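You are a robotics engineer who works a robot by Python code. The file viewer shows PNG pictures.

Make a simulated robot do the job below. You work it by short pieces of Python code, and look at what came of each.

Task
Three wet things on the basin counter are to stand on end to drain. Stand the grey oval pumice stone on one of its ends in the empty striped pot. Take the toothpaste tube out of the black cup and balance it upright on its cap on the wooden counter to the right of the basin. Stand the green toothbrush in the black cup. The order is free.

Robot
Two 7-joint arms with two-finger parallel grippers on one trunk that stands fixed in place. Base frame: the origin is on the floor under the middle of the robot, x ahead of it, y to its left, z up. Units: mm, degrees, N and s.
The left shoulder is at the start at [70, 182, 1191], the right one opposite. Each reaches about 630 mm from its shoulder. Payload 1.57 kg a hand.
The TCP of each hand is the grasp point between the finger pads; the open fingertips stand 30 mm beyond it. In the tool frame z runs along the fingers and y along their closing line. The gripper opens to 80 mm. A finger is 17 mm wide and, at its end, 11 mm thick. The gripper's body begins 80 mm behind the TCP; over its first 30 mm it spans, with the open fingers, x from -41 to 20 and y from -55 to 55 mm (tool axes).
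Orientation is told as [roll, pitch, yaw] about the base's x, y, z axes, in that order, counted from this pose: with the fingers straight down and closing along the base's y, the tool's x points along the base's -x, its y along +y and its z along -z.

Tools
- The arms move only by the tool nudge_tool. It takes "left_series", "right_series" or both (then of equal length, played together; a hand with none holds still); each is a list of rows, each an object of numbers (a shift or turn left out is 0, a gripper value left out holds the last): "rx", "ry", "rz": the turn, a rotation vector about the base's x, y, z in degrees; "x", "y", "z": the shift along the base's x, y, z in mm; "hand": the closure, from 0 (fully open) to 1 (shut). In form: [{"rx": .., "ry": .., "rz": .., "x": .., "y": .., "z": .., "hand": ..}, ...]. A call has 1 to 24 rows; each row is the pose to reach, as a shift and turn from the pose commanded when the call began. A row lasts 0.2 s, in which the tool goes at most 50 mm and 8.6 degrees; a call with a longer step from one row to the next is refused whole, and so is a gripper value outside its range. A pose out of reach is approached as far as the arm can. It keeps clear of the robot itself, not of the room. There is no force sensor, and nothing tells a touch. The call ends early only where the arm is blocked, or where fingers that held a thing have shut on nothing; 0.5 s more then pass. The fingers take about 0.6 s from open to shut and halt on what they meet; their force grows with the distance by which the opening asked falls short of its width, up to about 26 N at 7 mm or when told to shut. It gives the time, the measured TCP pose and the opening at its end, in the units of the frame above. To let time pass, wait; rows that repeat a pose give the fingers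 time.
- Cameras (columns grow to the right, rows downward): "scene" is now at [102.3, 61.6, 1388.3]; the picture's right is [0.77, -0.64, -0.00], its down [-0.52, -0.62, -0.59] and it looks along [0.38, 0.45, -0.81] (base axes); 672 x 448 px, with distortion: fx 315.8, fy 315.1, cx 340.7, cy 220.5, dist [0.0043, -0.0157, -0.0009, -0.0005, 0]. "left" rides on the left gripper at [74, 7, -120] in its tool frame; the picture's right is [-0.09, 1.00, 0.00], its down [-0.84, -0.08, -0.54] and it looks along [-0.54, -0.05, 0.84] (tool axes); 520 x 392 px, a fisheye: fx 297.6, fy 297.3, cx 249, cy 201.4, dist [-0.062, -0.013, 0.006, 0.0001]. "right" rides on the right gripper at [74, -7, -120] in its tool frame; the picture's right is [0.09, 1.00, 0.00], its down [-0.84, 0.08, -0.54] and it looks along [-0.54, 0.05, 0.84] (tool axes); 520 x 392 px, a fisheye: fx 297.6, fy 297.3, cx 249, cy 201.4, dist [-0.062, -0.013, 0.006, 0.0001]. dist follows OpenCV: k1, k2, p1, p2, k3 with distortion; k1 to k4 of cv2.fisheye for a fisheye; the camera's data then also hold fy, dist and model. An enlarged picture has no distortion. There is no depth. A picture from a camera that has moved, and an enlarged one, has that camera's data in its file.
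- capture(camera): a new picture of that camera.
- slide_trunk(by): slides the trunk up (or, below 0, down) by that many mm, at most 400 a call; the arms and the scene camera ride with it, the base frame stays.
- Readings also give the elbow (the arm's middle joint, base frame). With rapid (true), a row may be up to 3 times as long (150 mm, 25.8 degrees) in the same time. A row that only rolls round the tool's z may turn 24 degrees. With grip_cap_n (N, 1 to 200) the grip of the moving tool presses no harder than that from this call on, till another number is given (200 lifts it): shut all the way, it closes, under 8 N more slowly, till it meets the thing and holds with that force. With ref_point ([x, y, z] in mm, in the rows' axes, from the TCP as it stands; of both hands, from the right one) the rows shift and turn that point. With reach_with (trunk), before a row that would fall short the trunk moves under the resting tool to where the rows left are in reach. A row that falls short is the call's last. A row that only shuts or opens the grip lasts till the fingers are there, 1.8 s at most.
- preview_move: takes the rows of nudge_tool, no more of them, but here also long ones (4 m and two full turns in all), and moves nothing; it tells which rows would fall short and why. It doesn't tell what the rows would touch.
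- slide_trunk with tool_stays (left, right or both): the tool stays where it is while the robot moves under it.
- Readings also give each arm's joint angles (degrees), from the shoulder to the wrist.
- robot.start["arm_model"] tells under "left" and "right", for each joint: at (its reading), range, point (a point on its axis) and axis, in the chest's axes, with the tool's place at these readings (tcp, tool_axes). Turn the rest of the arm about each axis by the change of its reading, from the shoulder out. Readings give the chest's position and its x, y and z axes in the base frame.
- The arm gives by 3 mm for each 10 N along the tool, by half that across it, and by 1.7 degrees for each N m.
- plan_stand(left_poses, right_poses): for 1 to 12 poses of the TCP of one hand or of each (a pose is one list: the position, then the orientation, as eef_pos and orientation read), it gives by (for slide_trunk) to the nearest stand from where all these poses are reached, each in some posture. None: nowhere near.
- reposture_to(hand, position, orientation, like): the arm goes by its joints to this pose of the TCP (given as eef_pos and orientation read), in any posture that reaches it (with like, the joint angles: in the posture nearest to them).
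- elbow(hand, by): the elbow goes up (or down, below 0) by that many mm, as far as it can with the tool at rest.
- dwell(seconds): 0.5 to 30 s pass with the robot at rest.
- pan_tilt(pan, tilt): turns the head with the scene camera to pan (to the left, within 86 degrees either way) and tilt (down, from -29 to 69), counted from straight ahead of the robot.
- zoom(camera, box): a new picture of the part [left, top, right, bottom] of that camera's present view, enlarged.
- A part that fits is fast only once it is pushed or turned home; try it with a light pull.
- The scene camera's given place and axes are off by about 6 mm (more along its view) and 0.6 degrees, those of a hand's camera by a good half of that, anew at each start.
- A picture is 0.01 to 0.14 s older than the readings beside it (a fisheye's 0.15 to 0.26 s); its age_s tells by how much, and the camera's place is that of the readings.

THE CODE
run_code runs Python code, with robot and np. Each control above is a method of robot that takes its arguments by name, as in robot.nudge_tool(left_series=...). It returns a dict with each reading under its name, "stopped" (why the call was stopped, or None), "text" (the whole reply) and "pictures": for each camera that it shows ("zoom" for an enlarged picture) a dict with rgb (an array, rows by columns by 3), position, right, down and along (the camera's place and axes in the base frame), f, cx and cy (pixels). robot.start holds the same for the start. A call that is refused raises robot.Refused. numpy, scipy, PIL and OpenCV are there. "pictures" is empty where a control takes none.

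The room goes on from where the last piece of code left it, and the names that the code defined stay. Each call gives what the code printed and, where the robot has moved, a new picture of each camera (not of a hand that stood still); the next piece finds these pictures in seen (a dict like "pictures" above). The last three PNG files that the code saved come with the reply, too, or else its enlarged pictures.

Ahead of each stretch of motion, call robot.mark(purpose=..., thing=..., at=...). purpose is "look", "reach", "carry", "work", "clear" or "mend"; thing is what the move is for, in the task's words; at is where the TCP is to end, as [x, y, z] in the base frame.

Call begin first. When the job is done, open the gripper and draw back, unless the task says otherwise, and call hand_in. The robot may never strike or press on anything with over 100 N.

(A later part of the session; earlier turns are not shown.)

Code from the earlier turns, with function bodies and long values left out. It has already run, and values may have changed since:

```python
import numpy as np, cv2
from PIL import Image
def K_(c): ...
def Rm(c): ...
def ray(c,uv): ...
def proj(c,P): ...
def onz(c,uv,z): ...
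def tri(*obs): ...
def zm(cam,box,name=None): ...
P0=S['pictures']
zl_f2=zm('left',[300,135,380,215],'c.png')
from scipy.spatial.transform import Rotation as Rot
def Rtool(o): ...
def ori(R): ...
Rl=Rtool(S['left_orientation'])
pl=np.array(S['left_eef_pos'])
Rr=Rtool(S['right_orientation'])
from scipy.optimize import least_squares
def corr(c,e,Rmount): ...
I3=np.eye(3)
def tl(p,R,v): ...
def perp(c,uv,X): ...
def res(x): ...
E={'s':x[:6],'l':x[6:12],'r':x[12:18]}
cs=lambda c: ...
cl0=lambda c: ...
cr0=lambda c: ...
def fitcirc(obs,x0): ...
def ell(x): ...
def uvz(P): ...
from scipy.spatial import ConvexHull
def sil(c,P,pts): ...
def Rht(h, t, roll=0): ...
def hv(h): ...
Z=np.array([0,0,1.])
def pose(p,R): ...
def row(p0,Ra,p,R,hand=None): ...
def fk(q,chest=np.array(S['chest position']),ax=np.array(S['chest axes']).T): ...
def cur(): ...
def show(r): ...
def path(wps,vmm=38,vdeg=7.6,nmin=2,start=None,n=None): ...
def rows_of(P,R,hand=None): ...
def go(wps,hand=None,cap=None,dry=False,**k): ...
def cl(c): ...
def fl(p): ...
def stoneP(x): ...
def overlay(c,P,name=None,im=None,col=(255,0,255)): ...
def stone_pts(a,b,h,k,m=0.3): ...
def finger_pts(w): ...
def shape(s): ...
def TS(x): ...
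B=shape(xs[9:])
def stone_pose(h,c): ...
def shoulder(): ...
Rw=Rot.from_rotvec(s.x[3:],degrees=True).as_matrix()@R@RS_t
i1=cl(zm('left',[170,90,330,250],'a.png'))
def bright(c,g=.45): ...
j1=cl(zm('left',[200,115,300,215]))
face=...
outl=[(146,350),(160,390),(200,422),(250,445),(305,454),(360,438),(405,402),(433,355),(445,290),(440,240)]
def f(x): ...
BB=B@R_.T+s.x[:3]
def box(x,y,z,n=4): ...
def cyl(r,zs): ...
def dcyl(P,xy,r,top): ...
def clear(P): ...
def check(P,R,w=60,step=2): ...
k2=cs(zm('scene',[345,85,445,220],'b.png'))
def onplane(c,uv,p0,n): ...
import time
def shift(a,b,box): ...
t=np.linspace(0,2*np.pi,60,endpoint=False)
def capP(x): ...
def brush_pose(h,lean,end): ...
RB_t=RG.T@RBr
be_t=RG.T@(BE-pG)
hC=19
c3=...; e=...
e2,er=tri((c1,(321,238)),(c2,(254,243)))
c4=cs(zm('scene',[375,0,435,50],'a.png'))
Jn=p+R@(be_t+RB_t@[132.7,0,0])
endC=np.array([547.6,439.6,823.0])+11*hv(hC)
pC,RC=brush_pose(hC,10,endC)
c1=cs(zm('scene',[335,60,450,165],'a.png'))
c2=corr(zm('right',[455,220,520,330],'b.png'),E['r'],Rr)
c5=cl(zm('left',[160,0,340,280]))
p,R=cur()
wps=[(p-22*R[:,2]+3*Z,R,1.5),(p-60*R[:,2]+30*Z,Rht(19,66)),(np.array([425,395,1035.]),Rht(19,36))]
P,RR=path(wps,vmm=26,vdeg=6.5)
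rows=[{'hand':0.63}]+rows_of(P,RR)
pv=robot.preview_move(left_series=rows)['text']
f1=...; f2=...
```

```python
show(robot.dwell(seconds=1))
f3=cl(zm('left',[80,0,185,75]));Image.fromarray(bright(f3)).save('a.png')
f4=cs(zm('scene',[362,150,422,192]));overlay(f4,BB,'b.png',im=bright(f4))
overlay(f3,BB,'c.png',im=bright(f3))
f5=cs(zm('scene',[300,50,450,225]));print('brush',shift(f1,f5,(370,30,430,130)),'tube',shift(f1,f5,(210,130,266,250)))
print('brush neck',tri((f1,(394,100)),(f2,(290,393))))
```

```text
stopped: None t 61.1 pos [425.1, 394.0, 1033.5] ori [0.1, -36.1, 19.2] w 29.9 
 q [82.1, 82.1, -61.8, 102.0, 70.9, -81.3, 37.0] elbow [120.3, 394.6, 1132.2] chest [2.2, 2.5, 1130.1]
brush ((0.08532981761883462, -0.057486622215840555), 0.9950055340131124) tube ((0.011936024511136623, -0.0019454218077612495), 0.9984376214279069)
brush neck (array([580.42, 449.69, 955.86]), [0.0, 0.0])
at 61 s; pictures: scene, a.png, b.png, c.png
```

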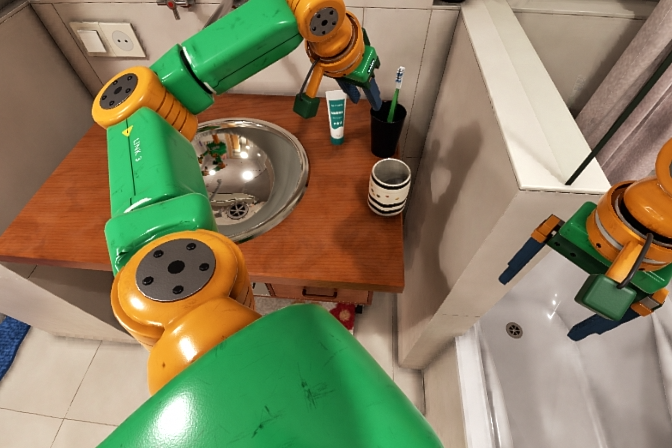

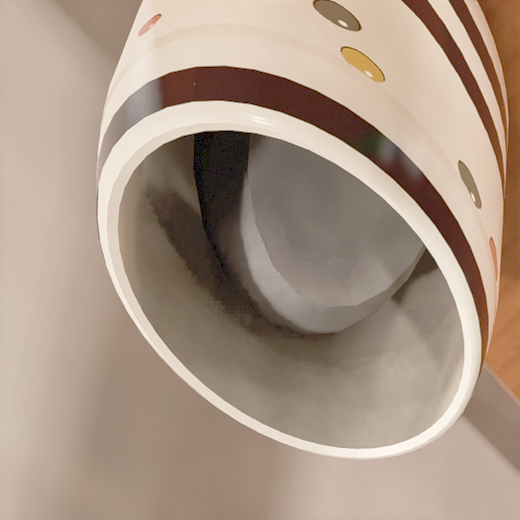

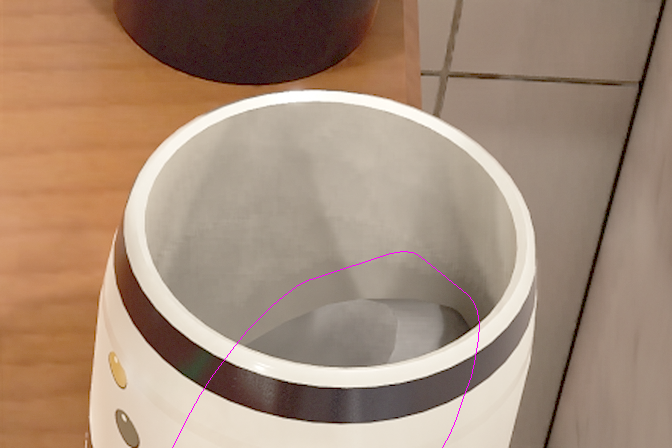

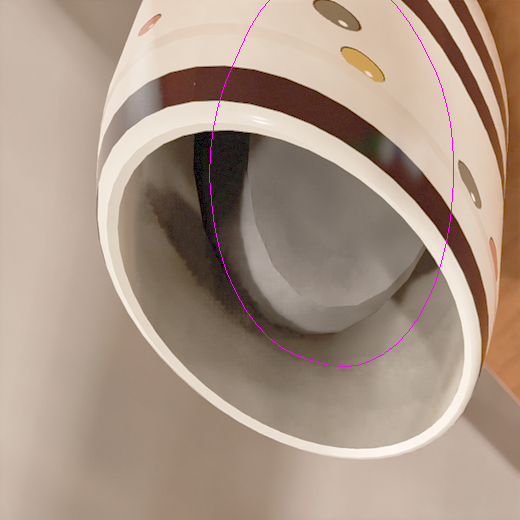

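```python
faces=[(f3,[(250,160),(249,200),(260,240),(280,277),(302,298),(327,307),(356,304),(387,288),(412,263),(424,248)]),(f4,[(255,336),(290,316),(325,304),(362,299),(388,305),(398,320),(395,342),(385,361)]),(j1,face)]
outs=[(f3,[(195,135),(195,180),(206,230),(232,280),(265,313),(300,331),(335,333),(365,319),(395,293),(418,263)]),(f4,[(362,298),(410,299),(448,307),(468,323)]),(j1,outl)]
t48=np.linspace(0,2*np.pi,48,endpoint=False)
for n in(2,3):
    def f(x):
        R_=Rot.from_rotvec(x[3:6],degrees=True).as_matrix()@Rw
        Fc=np.c_[42.7*x[6]*np.cos(t48),26.3*x[7]*np.sin(t48),np.full(48,-11.)]
        return np.r_[np.concatenate([sil(c,Fc@R_.T+x[:3],q) for c,q in faces[:n]]+[.5*sil(c,B@R_.T+x[:3],q) for c,q in outs[:n]]),(x[6]-x[7])*20]
    s=least_squares(f,[435,316,852,10,24,10,.8,.8]);R_=Rot.from_rotvec(s.x[3:6],degrees=True).as_matrix()@Rw;B2=B@R_.T+s.x[:3]
    print(n,s.x,np.abs(s.fun).max(),s.fun.std(),'tilt',np.degrees(np.arccos(-R_[2,0])),'z',B2[:,2].min(),B2[:,2].max(),R_[:,0])
    print('r',[np.hypot(*(B2[m]-[429.6,314.4,0]).T[:2]).max() for m in(B2[:,2]<850,B2[:,2]>850)])
print(fitcirc([(f3,[(118,215),(165,137),(260,134),(400,215),(466,340),(410,437),(300,430),(175,340)]),(f4,[(146,222),(310,102),(517,235),(340,368),(200,130),(470,322)])],[430,314,914,32]))
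overlay(f3,B2,'a.png',im=bright(f3));overlay(f4,B2,'b.png',im=bright(f4));overlay(j1,B2,'c.png',im=bright(j1));
```

```text
2 [427.14 316.48 856.8   23.84  40.05   5.43   0.8    0.79] 1.1090863418198103 0.5252553353553823 tilt 51.234245556483245 z 823.0640371417235 886.4649028941757 [-0.65  0.42 -0.63]
r [np.float64(37.33203890242393), np.float64(34.742529126322935)]
3 [437.19 314.65 849.18  17.24  15.51   5.56   0.9    0.8 ] 5.014536270820478 1.7944229654345767 tilt 28.771697943453802 z 809.1204990429054 887.0622142812696 [-0.31  0.37 -0.88]
r [np.float64(34.542737325729654), np.float64(35.942554962113995)]
(array([430.23, 315.59, 912.83,  31.48]), np.float64(2.3828101878189223))
at 61 s; pictures: a.png, b.png, c.png
```

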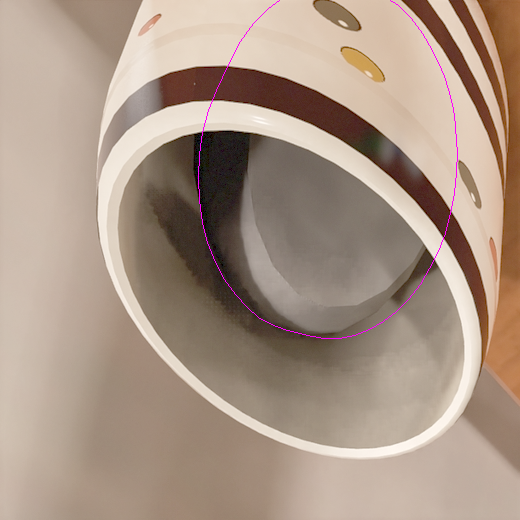

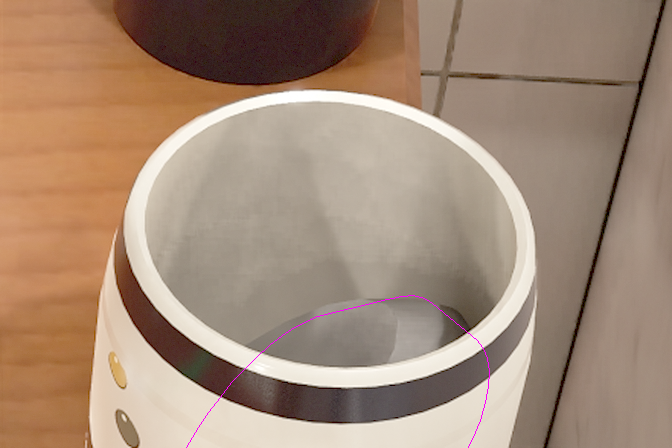

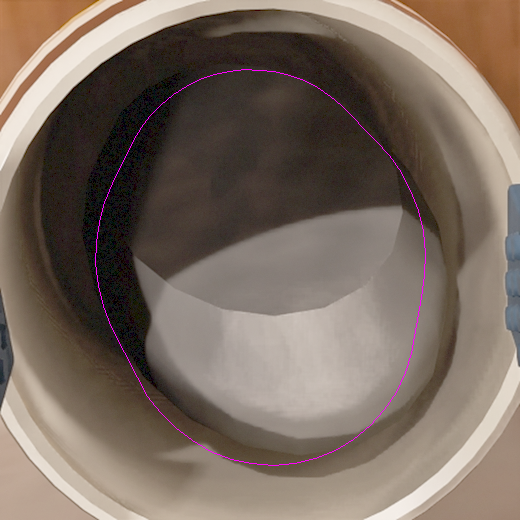

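```python
faces[2]=(j1,[(133,250),(165,281),(215,306),(275,316),(330,308),(372,282),(396,243),(403,206),(150,150),(175,95)])
faces[2]=(j1,[(165,281),(215,306),(275,316),(330,308),(372,282),(396,243)])
def f(x):
    R_=Rot.from_rotvec(x[3:6],degrees=True).as_matrix()@Rw
    Fc=np.c_[42.7*x[6]*np.cos(t48),26.3*x[7]*np.sin(t48),np.full(48,-11.)]
    return np.r_[np.concatenate([sil(c,Fc@R_.T+x[:3],q) for c,q in faces[:n]]+[.5*sil(c,B@R_.T+x[:3],q) for c,q in outs[:n]]),(x[6]-x[7])*20]
for n in(3,2):
    s=least_squares(f,[427,316.5,857,24,40,5,.8,.8]);R_=Rot.from_rotvec(s.x[3:6],degrees=True).as_matrix()@Rw;B2=B@R_.T+s.x[:3]
    print(n,s.x,np.abs(s.fun).max(),s.fun.std(),'tilt',np.degrees(np.arccos(-R_[2,0])),'z',B2[:,2].min(),B2[:,2].max(),R_[:,0])
Fc=np.c_[42.7*s.x[6]*np.cos(t48),26.3*s.x[7]*np.sin(t48),np.full(48,-11.)]@R_.T+s.x[:3]
ims=[overlay(c,Fc,im=overlay(c,B2,im=bright(c)),col=(0,255,0)) for c in(f3,j1,f4)]
Image.fromarray(np.hstack(ims[:2])).save('a.png');Image.fromarray(ims[2]).save('b.png')
Image.fromarray(np.hstack([bright(i1),cv2.resize(overlay(k2,Fc,im=bright(k2))[220:350,255:385],(520,520),interpolation=cv2.INTER_CUBIC)])).save('c.png')
```

```text
3 [424.42 316.28 863.2   22.7   61.52   8.75   0.7    0.76] 5.053824704891593 1.6355780837979024 tilt 69.46955966639682 z 836.9903194673466 886.9755908323441 [-0.88  0.32 -0.35]
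2 [427.14 316.49 856.81  23.86  40.06   5.42   0.8    0.79] 1.1143595590643962 0.5251215750555636 tilt 51.247211612641685 z 823.0782768028297 886.4699687016745 [-0.65  0.42 -0.63]
at 61 s; pictures: a.png, b.png, c.png
```

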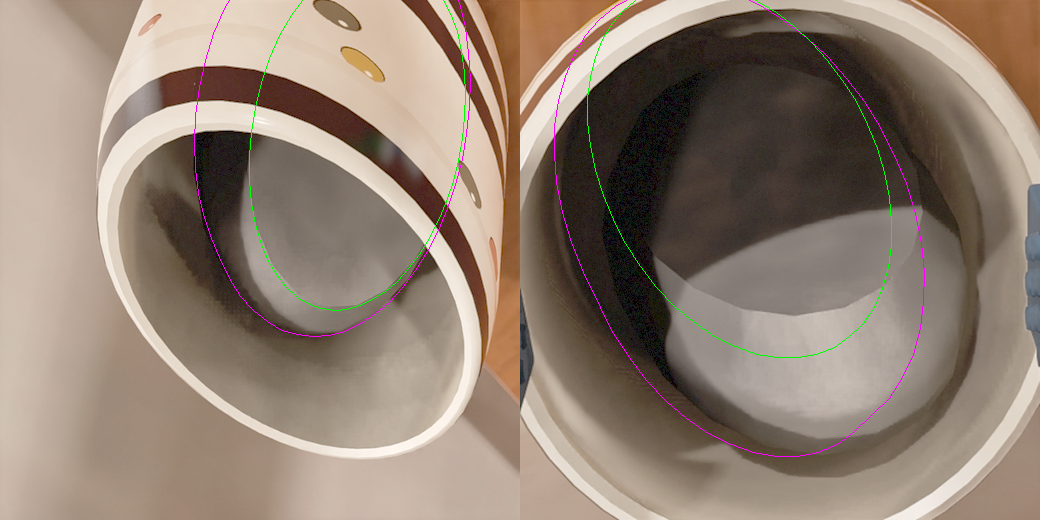

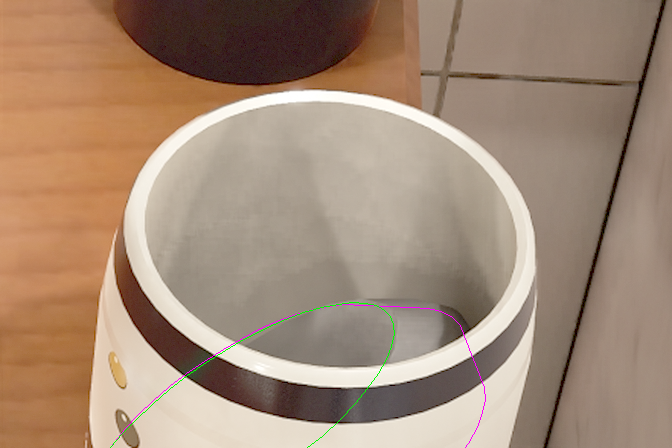

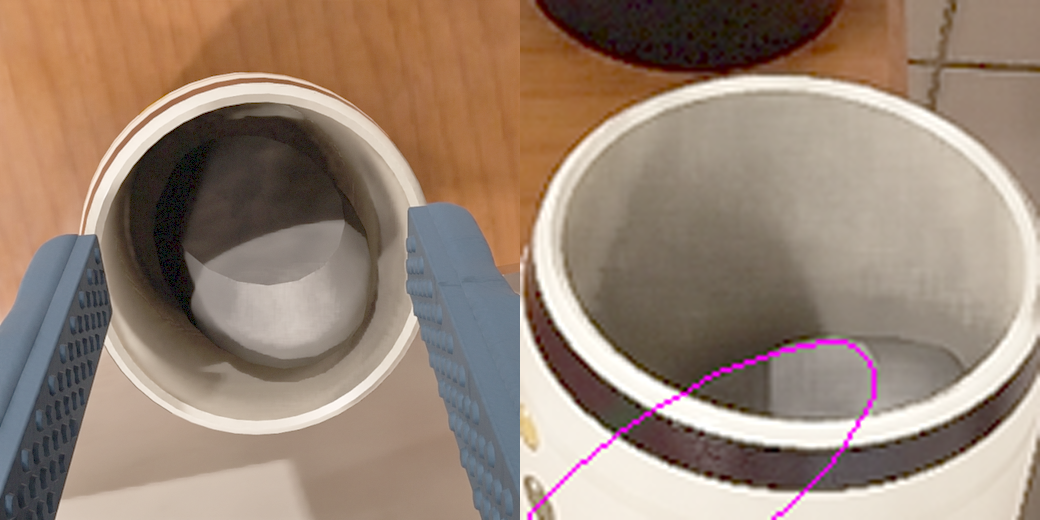

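```python
f6=cl(zm('left',[105,0,170,48]))
def stretch(c,lo,hi,g=.6): return (255*np.clip((c['rgb'].astype(float)-lo)/(hi-lo),0,1)**g).astype(np.uint8)
Image.fromarray(stretch(f6,0,110)).resize((1040,1040),Image.BICUBIC).save('a.png')
Image.fromarray(stretch(j1,0,60)).resize((1040,1040),Image.BICUBIC).save('b.png')
Image.fromarray(stretch(f4,15,130)[250:400,220:500]).resize((1120,600),Image.BICUBIC).save('c.png')
for a in [(302,298),(327,307),(356,304)]:
    for b in [(388,305),(398,320),(395,342)]:
        X,e_=tri((f3,a),(f4,b));print(a,b,X,e_,proj(j1,X))
print(j1['position'],f3['position'])
```

```text
(302, 298) (388, 305) [443.92 309.24 890.13] [1.0, 1.0] [298.64 344.02]
(302, 298) (398, 320) [446.71 308.2  885.6 ] [0.6, 0.6] [306.6  354.42]
(302, 298) (395, 342) [447.66 307.53 881.51] [1.1, 1.1] [305.79 355.79]
(327, 307) (388, 305) [449.3  313.   883.64] [0.8, 0.8] [339.7  334.45]
(327, 307) (398, 320) [452.25 312.03 878.9 ] [0.4, 0.4] [347.37 344.7 ]
(327, 307) (395, 342) [453.28 311.4  874.66] [1.3, 1.3] [346.31 346.07]
(356, 304) (388, 305) [454.87 317.82 874.7 ] [2.0, 2.0] [380.89 317.12]
(356, 304) (398, 320) [458.02 316.94 869.64] [1.6, 1.6] [388.32 327.21]
(356, 304) (395, 342) [459.25 316.4  865.07] [0.1, 0.1] [387.44 328.7 ]
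[ 401.12  330.35 1086.99] [ 301.41  358.11 1085.9 ]
at 61 s; pictures: a.png, b.png, c.png
```

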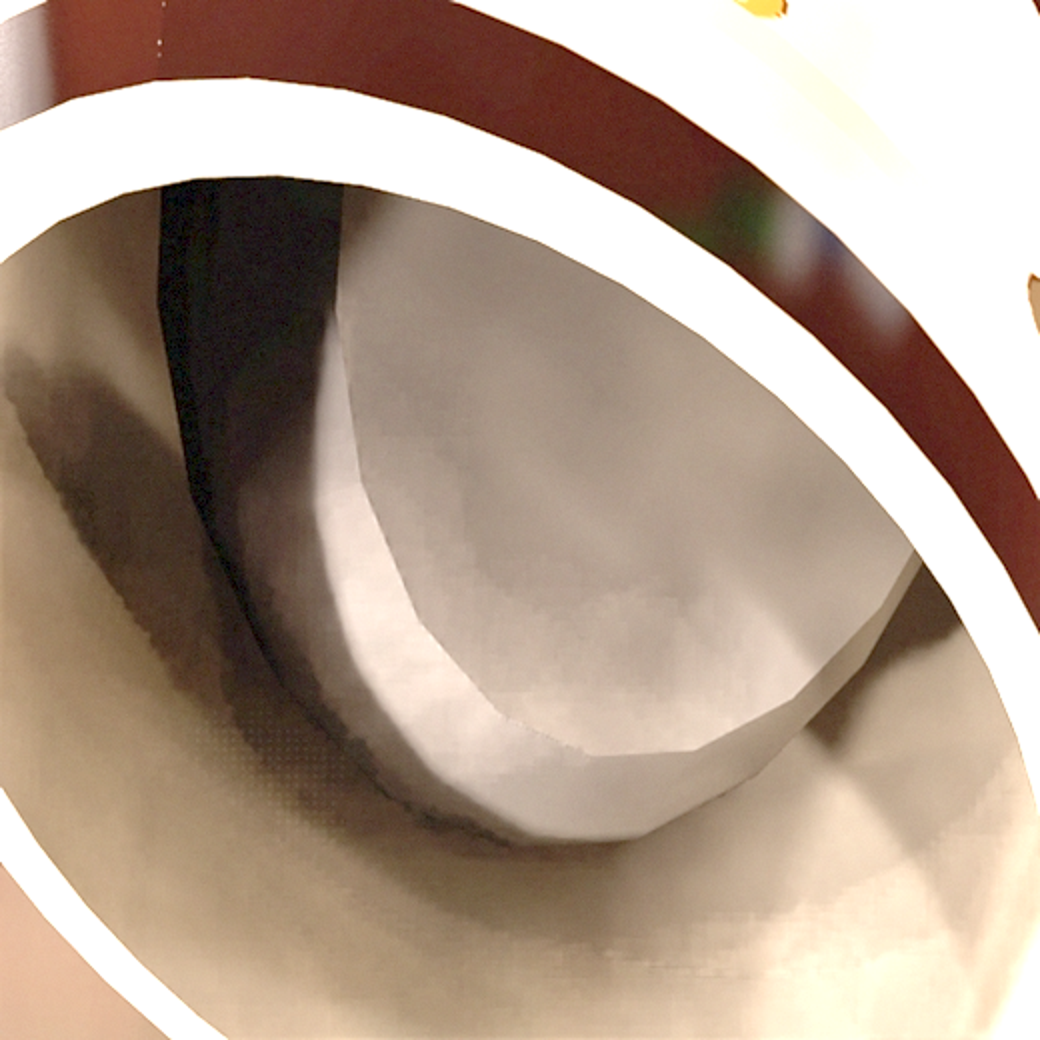

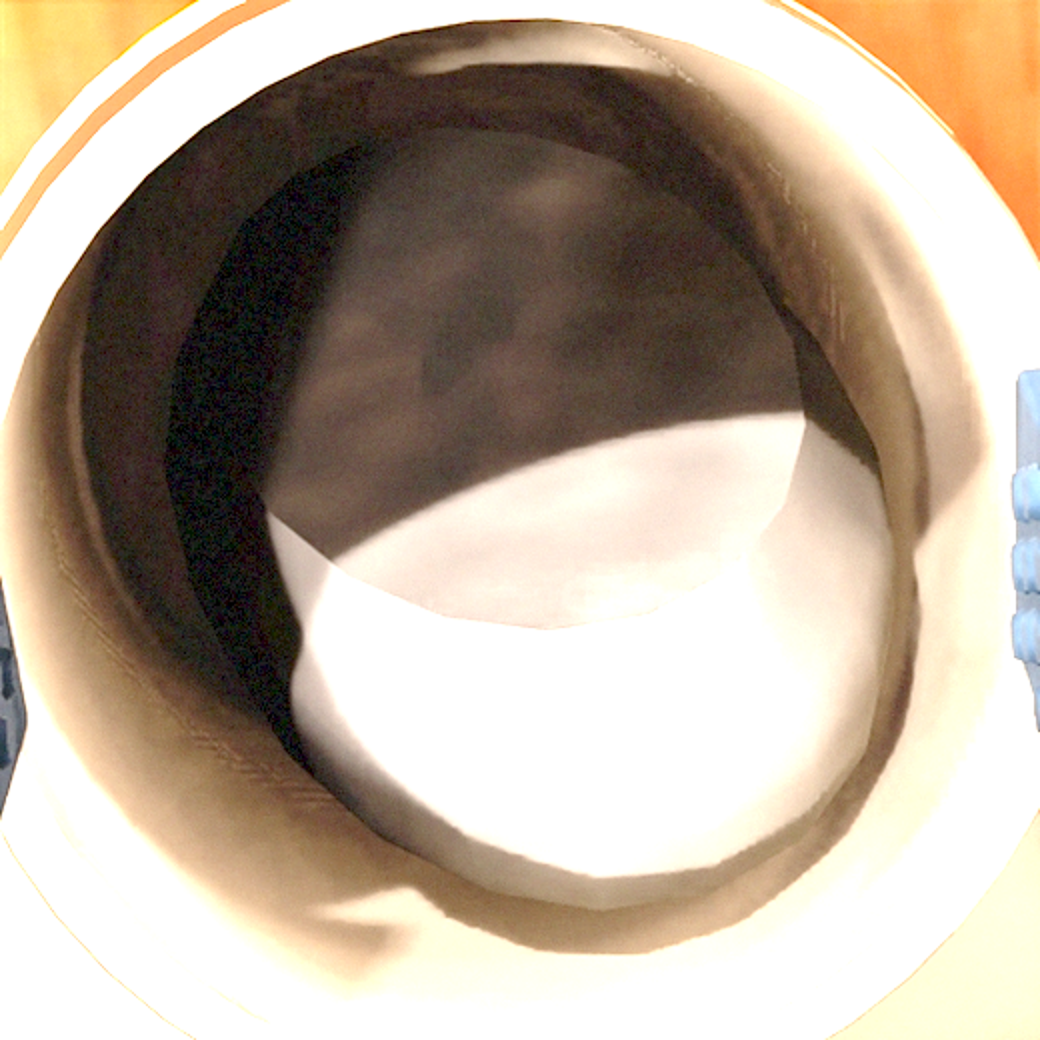

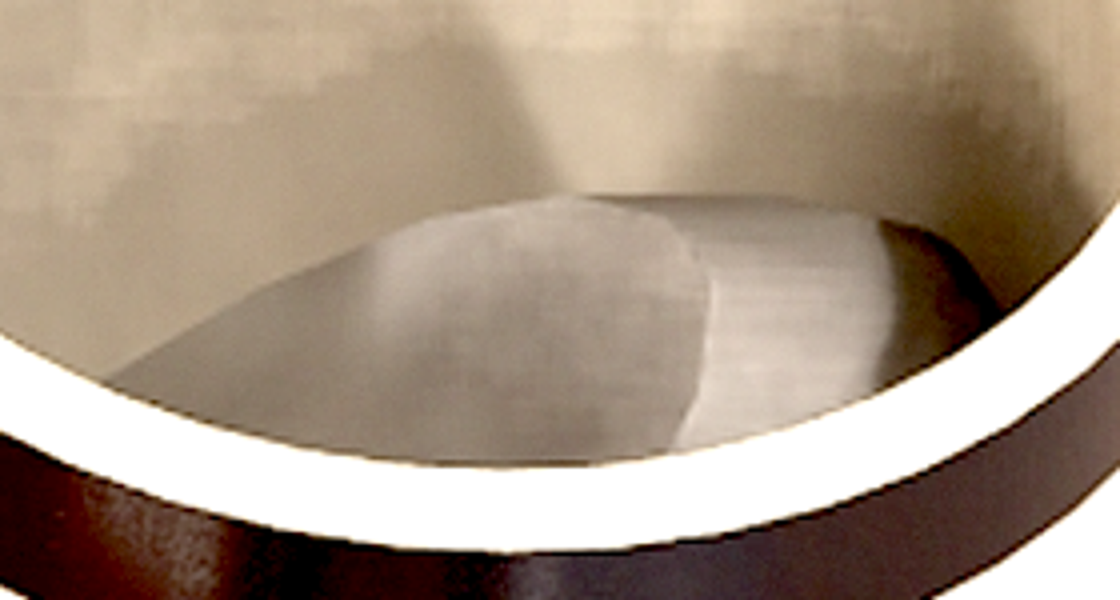

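```python
def align(c,pts,r=32,z=914.3):
    def mk(x): return corr(c,np.r_[x[0]*c['right']+x[1]*c['down'],0,0,0],I3)
    s=least_squares(lambda x:np.hypot(*(onz(mk(x),pts,z)-[429.9,314.4,0]).T[:2])-r,[0,0]);print('align',s.x,s.fun);return mk(s.x)
f3a=align(f3,[(97,205),(130,125),(215,100),(330,127),(430,212),(480,340),(450,430),(365,458),(250,425),(140,325)],35.2,914)
f4a=align(f4,[(124,222),(190,121),(310,89),(450,122),(536,235),(470,350),(335,388),(190,340)],35.2,914)
i1a=align(i1,[(90,230),(140,130),(255,83),(370,130),(400,345),(330,417),(250,434),(160,405)],35.2,914)
j1a=dict(j1);j1a['position']=i1a['position']
fa=[(f3a,faces[0][1]),(f4a,faces[1][1]),(j1a,face)];oa=[(f3a,outs[0][1]),(f4a,outs[1][1]),(j1a,outl+[(85,230),(90,180),(120,110),(105,305)])]
def f(x):
    R_=Rot.from_rotvec(x[3:6],degrees=True).as_matrix()@Rw
    Fc=np.c_[42.7*x[6]*np.cos(t48),26.3*x[7]*np.sin(t48),np.full(48,-11.)]
    return np.r_[np.concatenate([sil(fa[i][0],Fc@R_.T+x[:3],fa[i][1]) for i in sel]+[.5*sil(oa[i][0],B@R_.T+x[:3],oa[i][1]) for i in sel]),(x[6]-x[7])*20]
for sel in([0,1],[0,1,2]):
    s=least_squares(f,[430,316.5,857,18,30,5,.8,.8]);R_=Rot.from_rotvec(s.x[3:6],degrees=True).as_matrix()@Rw;B2=B@R_.T+s.x[:3]
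    print(sel,s.x,np.abs(s.fun).max(),s.fun.std(),'tilt',np.degrees(np.arccos(-R_[2,0])),'z',B2[:,2].min(),B2[:,2].max(),R_[:,0],[np.hypot(*(B2[m]-[429.9,314.4,0]).T[:2]).max() for m in(B2[:,2]<850,B2[:,2]>850)])
# outer profile of the pot from the level view taken earlier
g=cs(zm('scene',[345,150,435,222],'a.png'));im=g['rgb'].copy()
for z,r in((816,32),(830,36.5),(850,38),(870,38),(890,37.5),(914,35.2)): overlay(g,np.c_[429.9+r*np.cos(t),314.4+r*np.sin(t),np.full(60,z)],im=im)
Image.fromarray(im).save('a.png')
```

```text
align [-1.28  1.14] [-0.14  0.02 -0.34  0.48  0.26 -0.81  0.08  0.21  0.16 -0.31]
align [-0.71  0.48] [-0.01 -0.07  0.24  0.79  0.28 -0.57  0.84  0.65]
align [-0.75 -0.27] [-1.67 -0.55 -0.25 -1.18 -1.66 -0.13 -0.21 -0.61]
[0, 1] [428.05 315.47 857.11  23.08  35.16   3.89   0.82   0.8 ] 0.6179290381052442 0.28248939719066984 tilt 46.818641172063806 z 821.719825392468 888.0151066758721 [-0.59  0.43 -0.68] [np.float64(34.32237907443745), np.float64(34.502229762952105)]
[0, 1, 2] [435.41 314.26 851.85  17.31  16.8    4.56   0.9    0.8 ] 5.472172515261012 1.7940589494569354 tilt 29.60532405320243 z 811.9108050514893 889.4459847690151 [-0.32  0.37 -0.87] [np.float64(31.55547997452926), np.float64(34.397471755497484)]
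at 61 s; pictures: a.png
```

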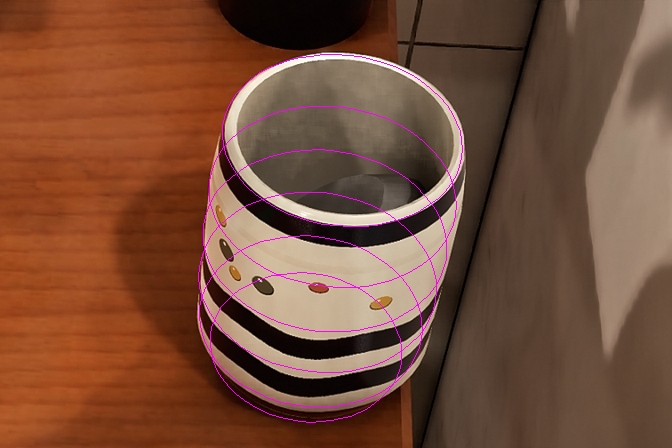

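```python
sel=[0,1];s=least_squares(f,[430,316.5,857,18,30,5,.8,.8]);Rst=Rot.from_rotvec(s.x[3:6],degrees=True).as_matrix()@Rw;cst=s.x[:3]
t24=np.linspace(0,2*np.pi,24,endpoint=False)
SV=np.vstack([np.c_[42.7*k*np.cos(t24),26.3*k*np.sin(t24),np.full(24,z-12.)] for k,z in((.81,1),(1,11.1),(.92,23.4),(.71,27.6),(.35,32.2))])
Hh=ConvexHull(SV);g_=np.random.RandomState(0).uniform(SV.min(0),SV.max(0),(200000,3));ins=g_[(g_@Hh.equations[:,:3].T+Hh.equations[:,3]).max(1)<0]
com=ins.mean(0);d_=ins-com;Ib=np.diag((d_**2).sum(1).mean()*np.eye(3)-d_.T@d_/len(d_));print(com,Ib,Hh.volume)
VV=SV-com
def sim(x,R,mu,gfun,T,dt=2.5e-4,rec=.25,k=6e4,c=130,v=None):
    n=len(mu);x=np.array(np.broadcast_to(x,(n,3)));R=np.array(np.broadcast_to(R,(n,3,3)));v=np.zeros((n,3)) if v is None else v;w=np.zeros((n,3));out=[]
    bs=np.zeros((2,n,len(VV),3))
    for it in range(int(T/dt)+1):
        r=VV@R.transpose(0,2,1);P=r+x[:,None];rad=np.hypot(P[...,0],P[...,1])
        F=np.zeros((n,3));M=np.zeros((n,3))
        for j in(0,1):
            pen=-P[...,2] if j==0 else rad-(34.4-np.clip(P[...,2]-70,0,30)*.1)
            m=pen>0;a,b=np.nonzero(m);old=bs[j,a,b];bs[j]=0
            if len(a)==0:continue
            nn=np.zeros((len(a),3))
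            if j==0:nn[:,2]=1
            else:nn[:,:2]=-P[a,b,:2]/rad[a,b,None]
            rr=r[a,b];u=v[a]+np.cross(w[a],rr);un=(u*nn).sum(1);ut=u-un[:,None]*nn
            fn=np.maximum(k*pen[a,b]-c*un,0);sd=old+ut*dt;ft=-k*sd-c*ut;fm=np.linalg.norm(ft,axis=1)+1e-9;sc=np.minimum(1,mu[a]*fn/fm);ft*=sc[:,None]
            sm=np.linalg.norm(sd,axis=1)+1e-12;bs[j,a,b]=sd*np.minimum(1,mu[a]*fn/k/sm)[:,None]
            ff=ft+fn[:,None]*nn;np.add.at(F,a,ff);np.add.at(M,a,np.cross(rr,ff))
        if it%20==0:g=gfun(it*dt)
        v+=dt*(F+9810*g);wb=np.einsum('nji,nj->ni',R,w);Mb=np.einsum('nji,nj->ni',R,M);wb+=dt*((Mb-np.cross(wb,Ib*wb))/Ib-1.0*wb);w=np.einsum('nij,nj->ni',R,wb)
        x+=dt*v;R=Rot.from_rotvec(w*dt).as_matrix()@R
        if it%int(round(rec/dt))==0: out.append(np.degrees(np.arccos(np.clip(-R[:,2,0],-1,1)))*np.where(R[:,2,2]<0,1,-1))
    return x,R,np.array(out).T
# the first release: stone axis down, dome toward +x
def Rlean(a,b=0): return (Rot.from_euler('x',b,degrees=True)*Rot.from_euler('y',90+a,degrees=True)).as_matrix()
mus=np.array([.05,.1,.15,.2,.3,.5,.8])
t0=time.time()
for c_ in(130,50):
  x,R,o=sim([-1,0,88.],np.array([Rlean(a,2) for a in(1,5) for m in mus]),np.tile(mus,2),lambda t:-Z,.7,rec=.05,c=c_)
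  print(np.c_[np.tile(mus,2)*100,o].round(0).astype(int))
print(time.time()-t0)
```

```text
[0.03 0.01 3.05] [203.22 436.5  516.79] 82982.77896890226
[[ 5  2  2  3 28 47 47 47 47 47 47 47 47 47 47]
 [10  2  2  3 13 23 23 29 39 46 47 47 47 47 47]
 [15  2  2  2 10 19 16 16 18 20 19 18 19 20 20]
 [20  2  2  2  9 17 15 17 19 18 18 18 18 19 18]
 [30  2  2  2  9 17 15 17 17 17 17 18 18 17 17]
 [50  2  2  2  9 17 15 17 17 17 17 17 17 17 17]
 [80  2  2  2  9 17 15 17 16 17 17 17 17 17 17]
 [ 5  5  5  6 46 46 47 47 47 47 47 47 47 47 47]
 [10  5  5  6 37 47 47 47 47 47 47 47 47 47 47]
 [15  5  5  6 27 27 29 32 39 47 47 47 47 47 47]
 [20  5  5  6 19 18 18 19 19 18 19 19 19 19 19]
 [30  5  5  6 18 17 17 17 17 17 17 17 17 17 17]
 [50  5  5  6 17 16 16 16 16 16 16 16 16 16 16]
 [80  5  5  6 17 15 15 15 15 15 15 15 15 15 15]]
[[  5   2   2   3  34  34  39  38  46  47  47  47  47  47  47]
 [ 10   2   2   2  17  18  22  38  46  46  46  46  47  47  47]
 [ 15   2   2   2  10  12  15  26  38  46  47  47  47  47  47]
 [ 20   2   2   2  10  11  10  15  20  19  19  19  19  19  19]
 [ 30   2   2   2  10  11   6   6   8   8   8   8   8   8   8]
 [ 50   2   2   2  10  11   4   9  12  12  12  12  12  12  12]
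 [ 80   2   2   2  10  10   2  12  14  15  15  15  15  15  15]
 [  5   5   5   6  44  21  38  46  47  46  46  46  46  46  46]
 [ 10   5   5   6  34  23  28  34  45  45  46  47  47  47  47]
 [ 15   5   5   6  25  10  18  29  44  46  46  47  47  47  47]
 [ 20   5   5   6  19   2  -8 -14 -23 -26 -39 -46 -46 -46 -46]
 [ 30   5   5   6  18   2  -9 -16 -25 -24 -28 -32 -35 -39 -43]
 [ 50   5   5   6  18   4  -8 -12 -17 -17 -21 -24 -23 -21 -21]
 [ 80   5   5   6  18   7 -11 -16 -16 -16 -18 -23 -24 -26 -24]]
1.8119423389434814
at 61 s; pictures: none, as the robot has not moved
```

```python
x47,R47,o=sim([0,0,37.],Rlean(46),np.array([.05]),lambda t:-Z,.5);print(o[:,-1],x47)
mus=np.array([.06,.1,.15,.2,.3,.5])
def tiltrun(az,betas,T1=2.4,hold=.8,T2=2.4,x0=None,R0_=None):
    bb=np.radians(np.repeat(betas,len(mus)));mm=np.tile(mus,len(betas))
    def g(t):
        s_=np.clip(min(t/T1,(T1+hold+T2-t)/T2),0,1);b=bb*s_
        return np.c_[np.sin(b)*np.cos(np.radians(az)),np.sin(b)*np.sin(np.radians(az)),-np.cos(b)]
    x,R,o=sim(x47[0] if x0 is None else x0,R47[0] if R0_ is None else R0_,mm,g,T1+hold+T2+1.2,rec=.4,dt=4e-4)
    print('az',az);print(np.c_[np.degrees(bb),mm*100,o,x[:,:2]].round(0).astype(int))
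np.set_printoptions(linewidth=160)
tiltrun(5,[55,70,85]);tiltrun(175,[55,75]);tiltrun(90,[55,75])
```

```text
[46.54] [[ 0.22  0.   32.89]]
az 5
[[ 55   6  47  47  47  47  46  46  46  46  46  46  46  46  46  46  46  46  46  46   0   1]
 [ 55  10  47  47  47  47  47  46  46  46  46  46  46  46  46  46  46  46  46  46   0   1]
 [ 55  15  47  47  47  47  47  47  47  47  47  47  47  47  46  46  46  46  46  46   0   0]
 [ 55  20  47  47  47  47  47  47  47  47  47  47  47  47  47  47  47  47  47  47   0   0]
 [ 55  30  47  47  47  47  47  47  47  47  47  47  47  47  47  47  47  47  47  47   0   0]
 [ 55  50  47  47  47  47  47  47  47  47  47  47  47  47  47  47  47  47  47  47   0   0]
 [ 70   6  47  47  47  46  46  46  11   7   7   7   7  13  19  20  28  47  47  47  -1   0]
 [ 70  10  47  47  47  47  46  46 -14   8   8   8   8   8   8  22  23  47  47  47  -1   0]
 [ 70  15  47  47  47  47  47  46  46   5   5   5   5   5   5   5   7  42  46  46  -1   0]
 [ 70  20  47  47  47  47  47  47  46  46  46  46  46  46  46  46  46  46  46  46   0   1]
 [ 70  30  47  47  47  47  47  47  47  47  47  47  47  47  47  47  47  47  47  47   0   0]
 [ 70  50  47  47  47  47  47  47  47  47  47  47  47  47  47  47  47  47  47  47   0   0]
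 [ 85   6  47  47  47  46  46  11   5   5   5   5   6   7  20  20  24  46  46  46  -2   0]
 [ 85  10  47  47  47  47  46 -12   6   6   6   6   6   6   6  23  23  47  47  47  -1   0]
 [ 85  15  47  47  47  47  46  45   3   3   3   3   3   3   3   3   3  19  46  46   0   0]
 [ 85  20  47  47  47  47  47  46 -11  -6  -5  -5  -5  -5  -5  -5  -6  22  42  42   0   1]
 [ 85  30  47  47  47  47  47  47  46  46  46  46  46  46  46  46  46  46  46  46   0   1]
 [ 85  50  47  47  47  47  47  47  47  47  47  47  47  47  47  47  47  47  47  47   0   0]]
az 175
[[ 55   6  47  47  47  46  46  46  38  12  12  19  20  20  20  22  47  47  47  47   0   1]
 [ 55  10  47  47  47  47  46  46  45  -9  -9  -9  -9  -9  25  47  47  47  47  47  -1   1]
 [ 55  15  47  47  47  47  46  46  46  46  46  46  46  46  46  46  46  46  46  46   0   2]
 [ 55  20  47  47  47  47  46  46  46  46  46  46  46  46  46  46  46  46  46  46   0   2]
 [ 55  30  47  47  47  47  47  46  46  46  46  46  46  46  46  46  46  46  46  46   0   2]
 [ 55  50  47  47  47  47  47  47  46  46  46  46  46  46  46  46  46  46  46  46   0   2]
 [ 75   6  47  47  47  46  46  -2   3   3   3   3   4   4  17  42  43  43  43  43   0   1]
 [ 75  10  47  47  47  46  46  20   3   3   3   3   3   4   4  44  47  47  47  47   0   0]
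 [ 75  15  47  47  47  46  46  43  -7  -7  -7  -7  -7  -7  -7  -7  -9  46  47  47   0   0]
 [ 75  20  47  47  47  46  46  45 -10 -10 -10 -10 -10 -10 -10 -10 -11  23  28  30   7   4]
 [ 75  30  47  47  47  47  46  46 -14  12  12  12  12  12  12  12  30  29  30  32   5   3]
 [ 75  50  47  47  47  47  46  46  28  -7   7   8   8   8   8   9  29  32  33  33   4   4]]
az 90
[[55  6 47 46 46 44 43 42 40 40 40 40 41 41 45 45 47 47 47 47  0  1]
 [55 10 47 47 46 46 43 43 41 41 41 41 41 41 44 45 46 46 46 46  0  2]
 [55 15 47 47 46 46 46 43 42 42 42 42 42 42 42 44 45 46 46 46  0  3]
 [55 20 47 47 47 46 46 45 43 43 43 43 43 43 43 44 45 45 45 45  0  4]
 [55 30 47 47 47 46 46 46 45 45 45 45 45 45 45 45 45 46 46 46  0  1]
 [55 50 47 47 47 47 47 46 46 46 46 46 46 46 46 46 46 46 46 46  0  2]
 [75  6 47 46 46 43 41 39 -7  2  2  2  2  2 15 40 41 42 42 42 -1  1]
 [75 10 47 46 46 43 41 40 30  7  7  7  7  7  7 23 24 47 47 47  0 -1]
 [75 15 47 47 46 45 43 40 39 39 39 39 39 40 40 40 45 45 45 45  0  4]
 [75 20 47 47 46 46 42 42 40 40 40 40 40 40 41 41 45 45 45 45  0  4]
 [75 30 47 47 47 46 46 42 41 40 40 40 40 40 41 41 42 42 42 42  0  6]
 [75 50 47 47 47 47 46 46 45 43 43 43 43 43 43 43 44 44 44 44  0  4]]
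at 61 s; pictures: none, as the robot has not moved
```

```python
# finger thickness profile from the hand camera (first picture)
for uv in [(262,153),(358,274),(425,286),(520,400)]:
    c_=cl0(zl_f2);print([ (Rl.T@(onplane(c_,uv,tl(pl,Rl,(xx,0,0)),Rl[:,0])-pl)-[0,40,0]).round(1) for xx in(8.5,5)])
for uv in [(405,240),(424,270)]:
    c_=cl0(P0['left']);print([ (Rl.T@(onplane(c_,uv,tl(pl,Rl,(xx,0,0)),Rl[:,0])-pl)-[0,40,0]).round(1) for xx in(8.5,5)])
EQ=np.unique(ConvexHull(VV).equations.round(5),axis=0)
def sim2(x,R,mu,muf,tilt,z0,x0,Fmax=10.,T=4.4,dt=3e-4,rec=.3,k=6e4,c=130,yoff=0):
    n=len(mu);x=x.copy();R=R.copy();v=np.zeros((n,3));w=np.zeros((n,3));out=[]
    up=np.array([np.sin(np.radians(tilt)),0,np.cos(np.radians(tilt))])
    FP=np.array([[0,y+yoff,z0]+up*h for y in(-8,8) for h in(0,10,20,30,40)]);fx=np.full(n,x0,float);fz=0;Ff=np.zeros(n)
    bs=np.zeros((3,n,len(VV),3));xm=None
    for it in range(int(T/dt)+1):
        tt=it*dt
        vx=25*np.clip(1-Ff/(Fmax*9810),-1,1) if tt<2 else (np.full(n,-10.) if tt<2.9 else np.zeros(n));vz=60 if tt>2.9 else 0
        if tt<2:xm=fx.copy()
        fx+=vx*dt;fz+=vz*dt
        r=VV@R.transpose(0,2,1);P=r+x[:,None];rad=np.hypot(P[...,0],P[...,1]);F=np.zeros((n,3));M=np.zeros((n,3));Fn=np.zeros(n)
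        for j in(0,1,2):
            if j==2:
                Q=FP[None]+np.c_[fx,0*fx,0*fx+fz][:,None]-x[:,None];dd=(Q@R)@EQ[:,:3].T+EQ[:,3];pen=-dd.max(2);idx=dd.argmax(2)
            else: pen=-P[...,2] if j==0 else rad-(34.4-np.clip(P[...,2]-70,0,30)*.1)
            a,b=np.nonzero(pen>0);old=bs[j,a,b];bs[j]=0
            if len(a)==0:continue
            nn=np.zeros((len(a),3));m_=mu[a]
            if j==0:nn[:,2]=1
            elif j==1:nn[:,:2]=-P[a,b,:2]/rad[a,b,None]
            else: nn=-np.einsum('nij,nj->ni',R[a],EQ[idx[a,b],:3]);m_=muf[a]
            rr=Q[a,b] if j==2 else r[a,b];u=v[a]+np.cross(w[a],rr)
            if j==2:u=u-np.c_[vx[a],0*vx[a],0*vx[a]+vz]
            un=(u*nn).sum(1);ut=u-un[:,None]*nn
            fn=np.maximum(k*pen[a,b]-c*un,0);sd=old+ut*dt;ft=-k*sd-c*ut;fm=np.linalg.norm(ft,axis=1)+1e-9;ft*=np.minimum(1,m_*fn/fm)[:,None]
            sm=np.linalg.norm(sd,axis=1)+1e-12;bs[j,a,b]=sd*np.minimum(1,m_*fn/k/sm)[:,None]
            ff=ft+fn[:,None]*nn;np.add.at(F,a,ff);np.add.at(M,a,np.cross(rr,ff))
            if j==2:np.add.at(Fn,a,ff[:,0])
        Ff+=.02*(Fn-Ff)
        v+=dt*(F-9810*Z);wb=np.einsum('nji,nj->ni',R,w);Mb=np.einsum('nji,nj->ni',R,M);wb+=dt*((Mb-np.cross(wb,Ib*wb))/Ib-2.0*wb);w=np.einsum('nij,nj->ni',R,wb)
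        x+=dt*v;R=Rot.from_rotvec(w*dt).as_matrix()@R
        if it%int(round(rec/dt))==0: out.append(np.degrees(np.arccos(np.clip(-R[:,2,0],-1,1))))
    return x,R,np.array(out).T,xm
nf=-R47[0][:,2];pf=x47[0]+nf*14.05
for xx in(-22,-20,-18): print('face z at',xx,821.7+pf[2]-nf[0]*(xx-pf[0])/nf[2])
nf=-Rst[:,2];pf=cst+nf*11;azS=np.degrees(np.arctan2(-Rst[1,0],-Rst[0,0]));print('az',azS,'normal az',np.degrees(np.arctan2(nf[1],nf[0])))
PC=np.array([429.9,314.4,0])
for xx in(-22,-20,-18): q=PC+xx*hv(azS);print('measured face z',xx,pf[2]-(nf[:2]@(q-pf)[:2])/nf[2])
cfg=[(m,mf,az) for m in(.07,.1,.15,.2,.3,.45) for mf in(.3,.9) for az in(3,12)];cfg=np.array(cfg)
Rz_=Rot.from_euler('z',cfg[:,2:3],degrees=True).as_matrix()
x,R,o,xm=sim2(Rz_@x47[0],Rz_@R47[0],cfg[:,0],cfg[:,1],8,34.5,-22)
print(np.c_[cfg*[100,100,1],o,xm,x[:,:2]].round(0).astype(int))
```

```text
[array([ 8.5, 10.6, 19.1]), array([ 5. , 13. , 26.6])]
[array([ 8.5, 11.5, -4.5]), array([ 5. , 13.9,  1.7])]
[array([ 8.5, 15.7, -7.2]), array([ 5. , 18.3, -1.1])]
[array([  8.5,  16.1, -23.8]), array([  5. ,  18.8, -18.6])]
[array([  8.5,  14.6, -50.9]), array([  5. ,  17.2, -47.2])]
[array([  8.5,  15.5, -66. ]), array([  5. ,  18.2, -63.1])]
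face z at -22 852.8910210911802
face z at -20 854.7860923739289
face z at -18 856.6811636566778
az -36.485702435164995 normal az 128.6696083246226
measured face z -22 853.7239643319809
measured face z -20 855.6008652059795
measured face z -18 857.4777660799781
[[  7  30   3  47  40  27  15  12  12  12  14  22  36  40  42  42  42  42   1   1   0]
 [  7  30  12  47  40  28  19  15  15  15  15  22  36  41  42  42  42  42   1   1   0]
 [  7  90   3  47  39  26  13  10  10  10  11  19  22  40  42  42  42  42   1   1   0]
 [  7  90  12  47  40  27  17  15  15  15  16  22  34  40  42  42  42  42   1   1   0]
 [ 10  30   3  47  41  28  16  11  11  11  13  21  24  39  42  42  42  42   1   3   0]
 [ 10  30  12  47  41  28  20  15  15  15  15  21  24  39  42  42  42  42   1   3   0]
 [ 10  90   3  47  39  27  13   9   9   9  11  17  20  23  40  47  47  47   1   1   0]
 [ 10  90  12  47  40  28  18  15  15  15  16  21  24  39  42  42  42  42   1   3   0]
 [ 15  30   3  47  46  42  28  17  10  10  11  18  20  23  28  47  46  46   1   0   0]
 [ 15  30  12  47  44  31  21  14  14  14  15  20  20  20  20  20  20  20   1  13  -2]
 [ 15  90   3  47  40  28  16   9   9   9  11  16  16  16  16  16  16  16   1  14  -1]
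 [ 15  90  12  47  41  29  19  14  14  14  15  20  23  26  40  40  40  40   1   5   2]
 [ 20  30   3  47  46  46  46  46  46  46  46  46  46  46  46  46  46  46 -15   0   0]
 [ 20  30  12  47  46  46  46  46  46  46  46  47  47  47  47  47  47  47 -16   0   0]
 [ 20  90   3  47  43  30  19   9   9   9   9   9   9   9   9   9   9   9   1  15   0]
 [ 20  90  12  47  44  31  21  14  14  14  15  19  19  19  19  19  19  19   1  14  -1]
 [ 30  30   3  47  46  46  46  46  46  46  46  46  46  46  46  46  46  46 -16   0   0]
 [ 30  30  12  47  46  46  46  46  46  46  46  46  46  46  46  46  46  46 -16   0   1]
 [ 30  90   3  47  46  46  46  46  46  46  46  46  46  46  46  46  46  46 -16   0   0]
 [ 30  90  12  47  46  45  45  45  45  45  45  47  47  47  47  47  47  47 -16   0  -1]
 [ 45  30   3  47  46  46  46  46  46  46  46  46  46  46  46  46  46  46 -16   0   1]
 [ 45  30  12  47  46  46  46  46  46  46  46  46  46  46  46  46  46  46 -16   0   1]
 [ 45  90   3  47  46  46  46  46  46  46  46  46  46  46  46  46  46  46 -16   0   1]
 [ 45  90  12  47  46  46  46  46  46  46  46  46  46  46  46  46  46  46 -16   0   0]]
at 61 s; pictures: none, as the robot has not moved
```

```python
RL=Rht(50,0);pL=np.array([434,324,1000.])
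P,RR=path([(pL,RL)],vmm=25);check(P,RR,62)
robot.mark(purpose='look',thing='grey oval pumice stone',at=fl(pL))
go([(pL,RL)],vmm=25,hand=[.6,.2,.2])
```

```text
pot cup tube wall glass counter tap | fingers | reach
0 [ 426.  389. 1031.] [157. 197. 176. 152. 201. 249. 217.] [ 87. 114. 107. 187.] 308
2 [ 428.  369. 1021.] [153. 190. 180. 129. 177. 252. 240.] [ 77. 111. 121. 175.] 333
4 [ 431.  347. 1011.] [147. 183. 186. 105. 156. 247. 262.] [ 66. 116. 143. 165.] 364
6 [ 433.  328. 1002.] [141. 174. 184.  85. 138. 242. 279.] [ 56. 122. 167. 157.] 393
7 [ 434.  324. 1000.] [140. 170. 182.  81. 134. 241. 282.] [ 55. 124. 172. 156.] 399
8 rows; every row is in reach
stopped: None t 63.3 pos [433.7, 325.1, 1001.0] ori [-0.2, 0.3, 49.9] w 64.1 
 q [92.4, 44.7, -66.8, 52.9, 76.1, -110.5, 55.9] elbow [237.1, 322.5, 1146.1] chest [2.7, 2.3, 1130.2]
at 63 s; pictures: scene, left
```

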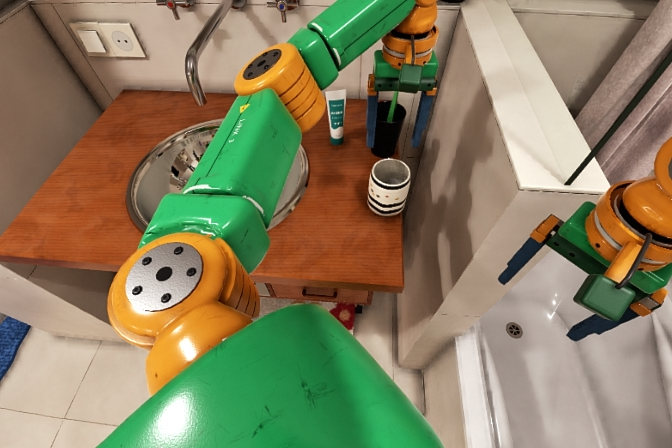

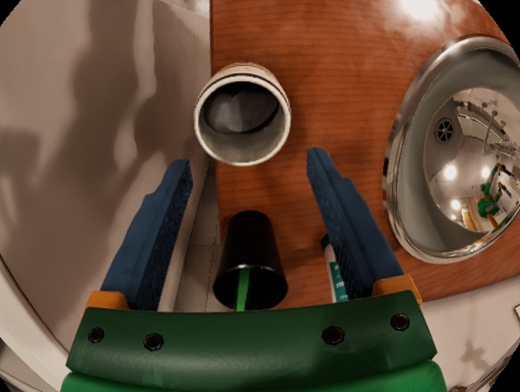

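```python
u1=cl(zm('left',[187,60,299,172]))
B2=B@Rst.T+cst;Fc=np.c_[42.7*.81*np.cos(t48),26.3*.81*np.sin(t48),np.full(48,-11.)]@Rst.T+cst
Image.fromarray(bright(u1,.5)).resize((1040,1040),Image.BICUBIC).save('a.png')
rimP=np.c_[429.9+35.2*np.cos(t),314.4+35.2*np.sin(t),np.full(60,914)]
overlay(u1,rimP,'b.png',im=overlay(u1,Fc,im=overlay(u1,B2,im=bright(u1)),col=(0,255,0)));print(u1['age_s'],j1['age_s'])
```

```text
0.198 0.209
at 63 s; pictures: a.png, b.png
```

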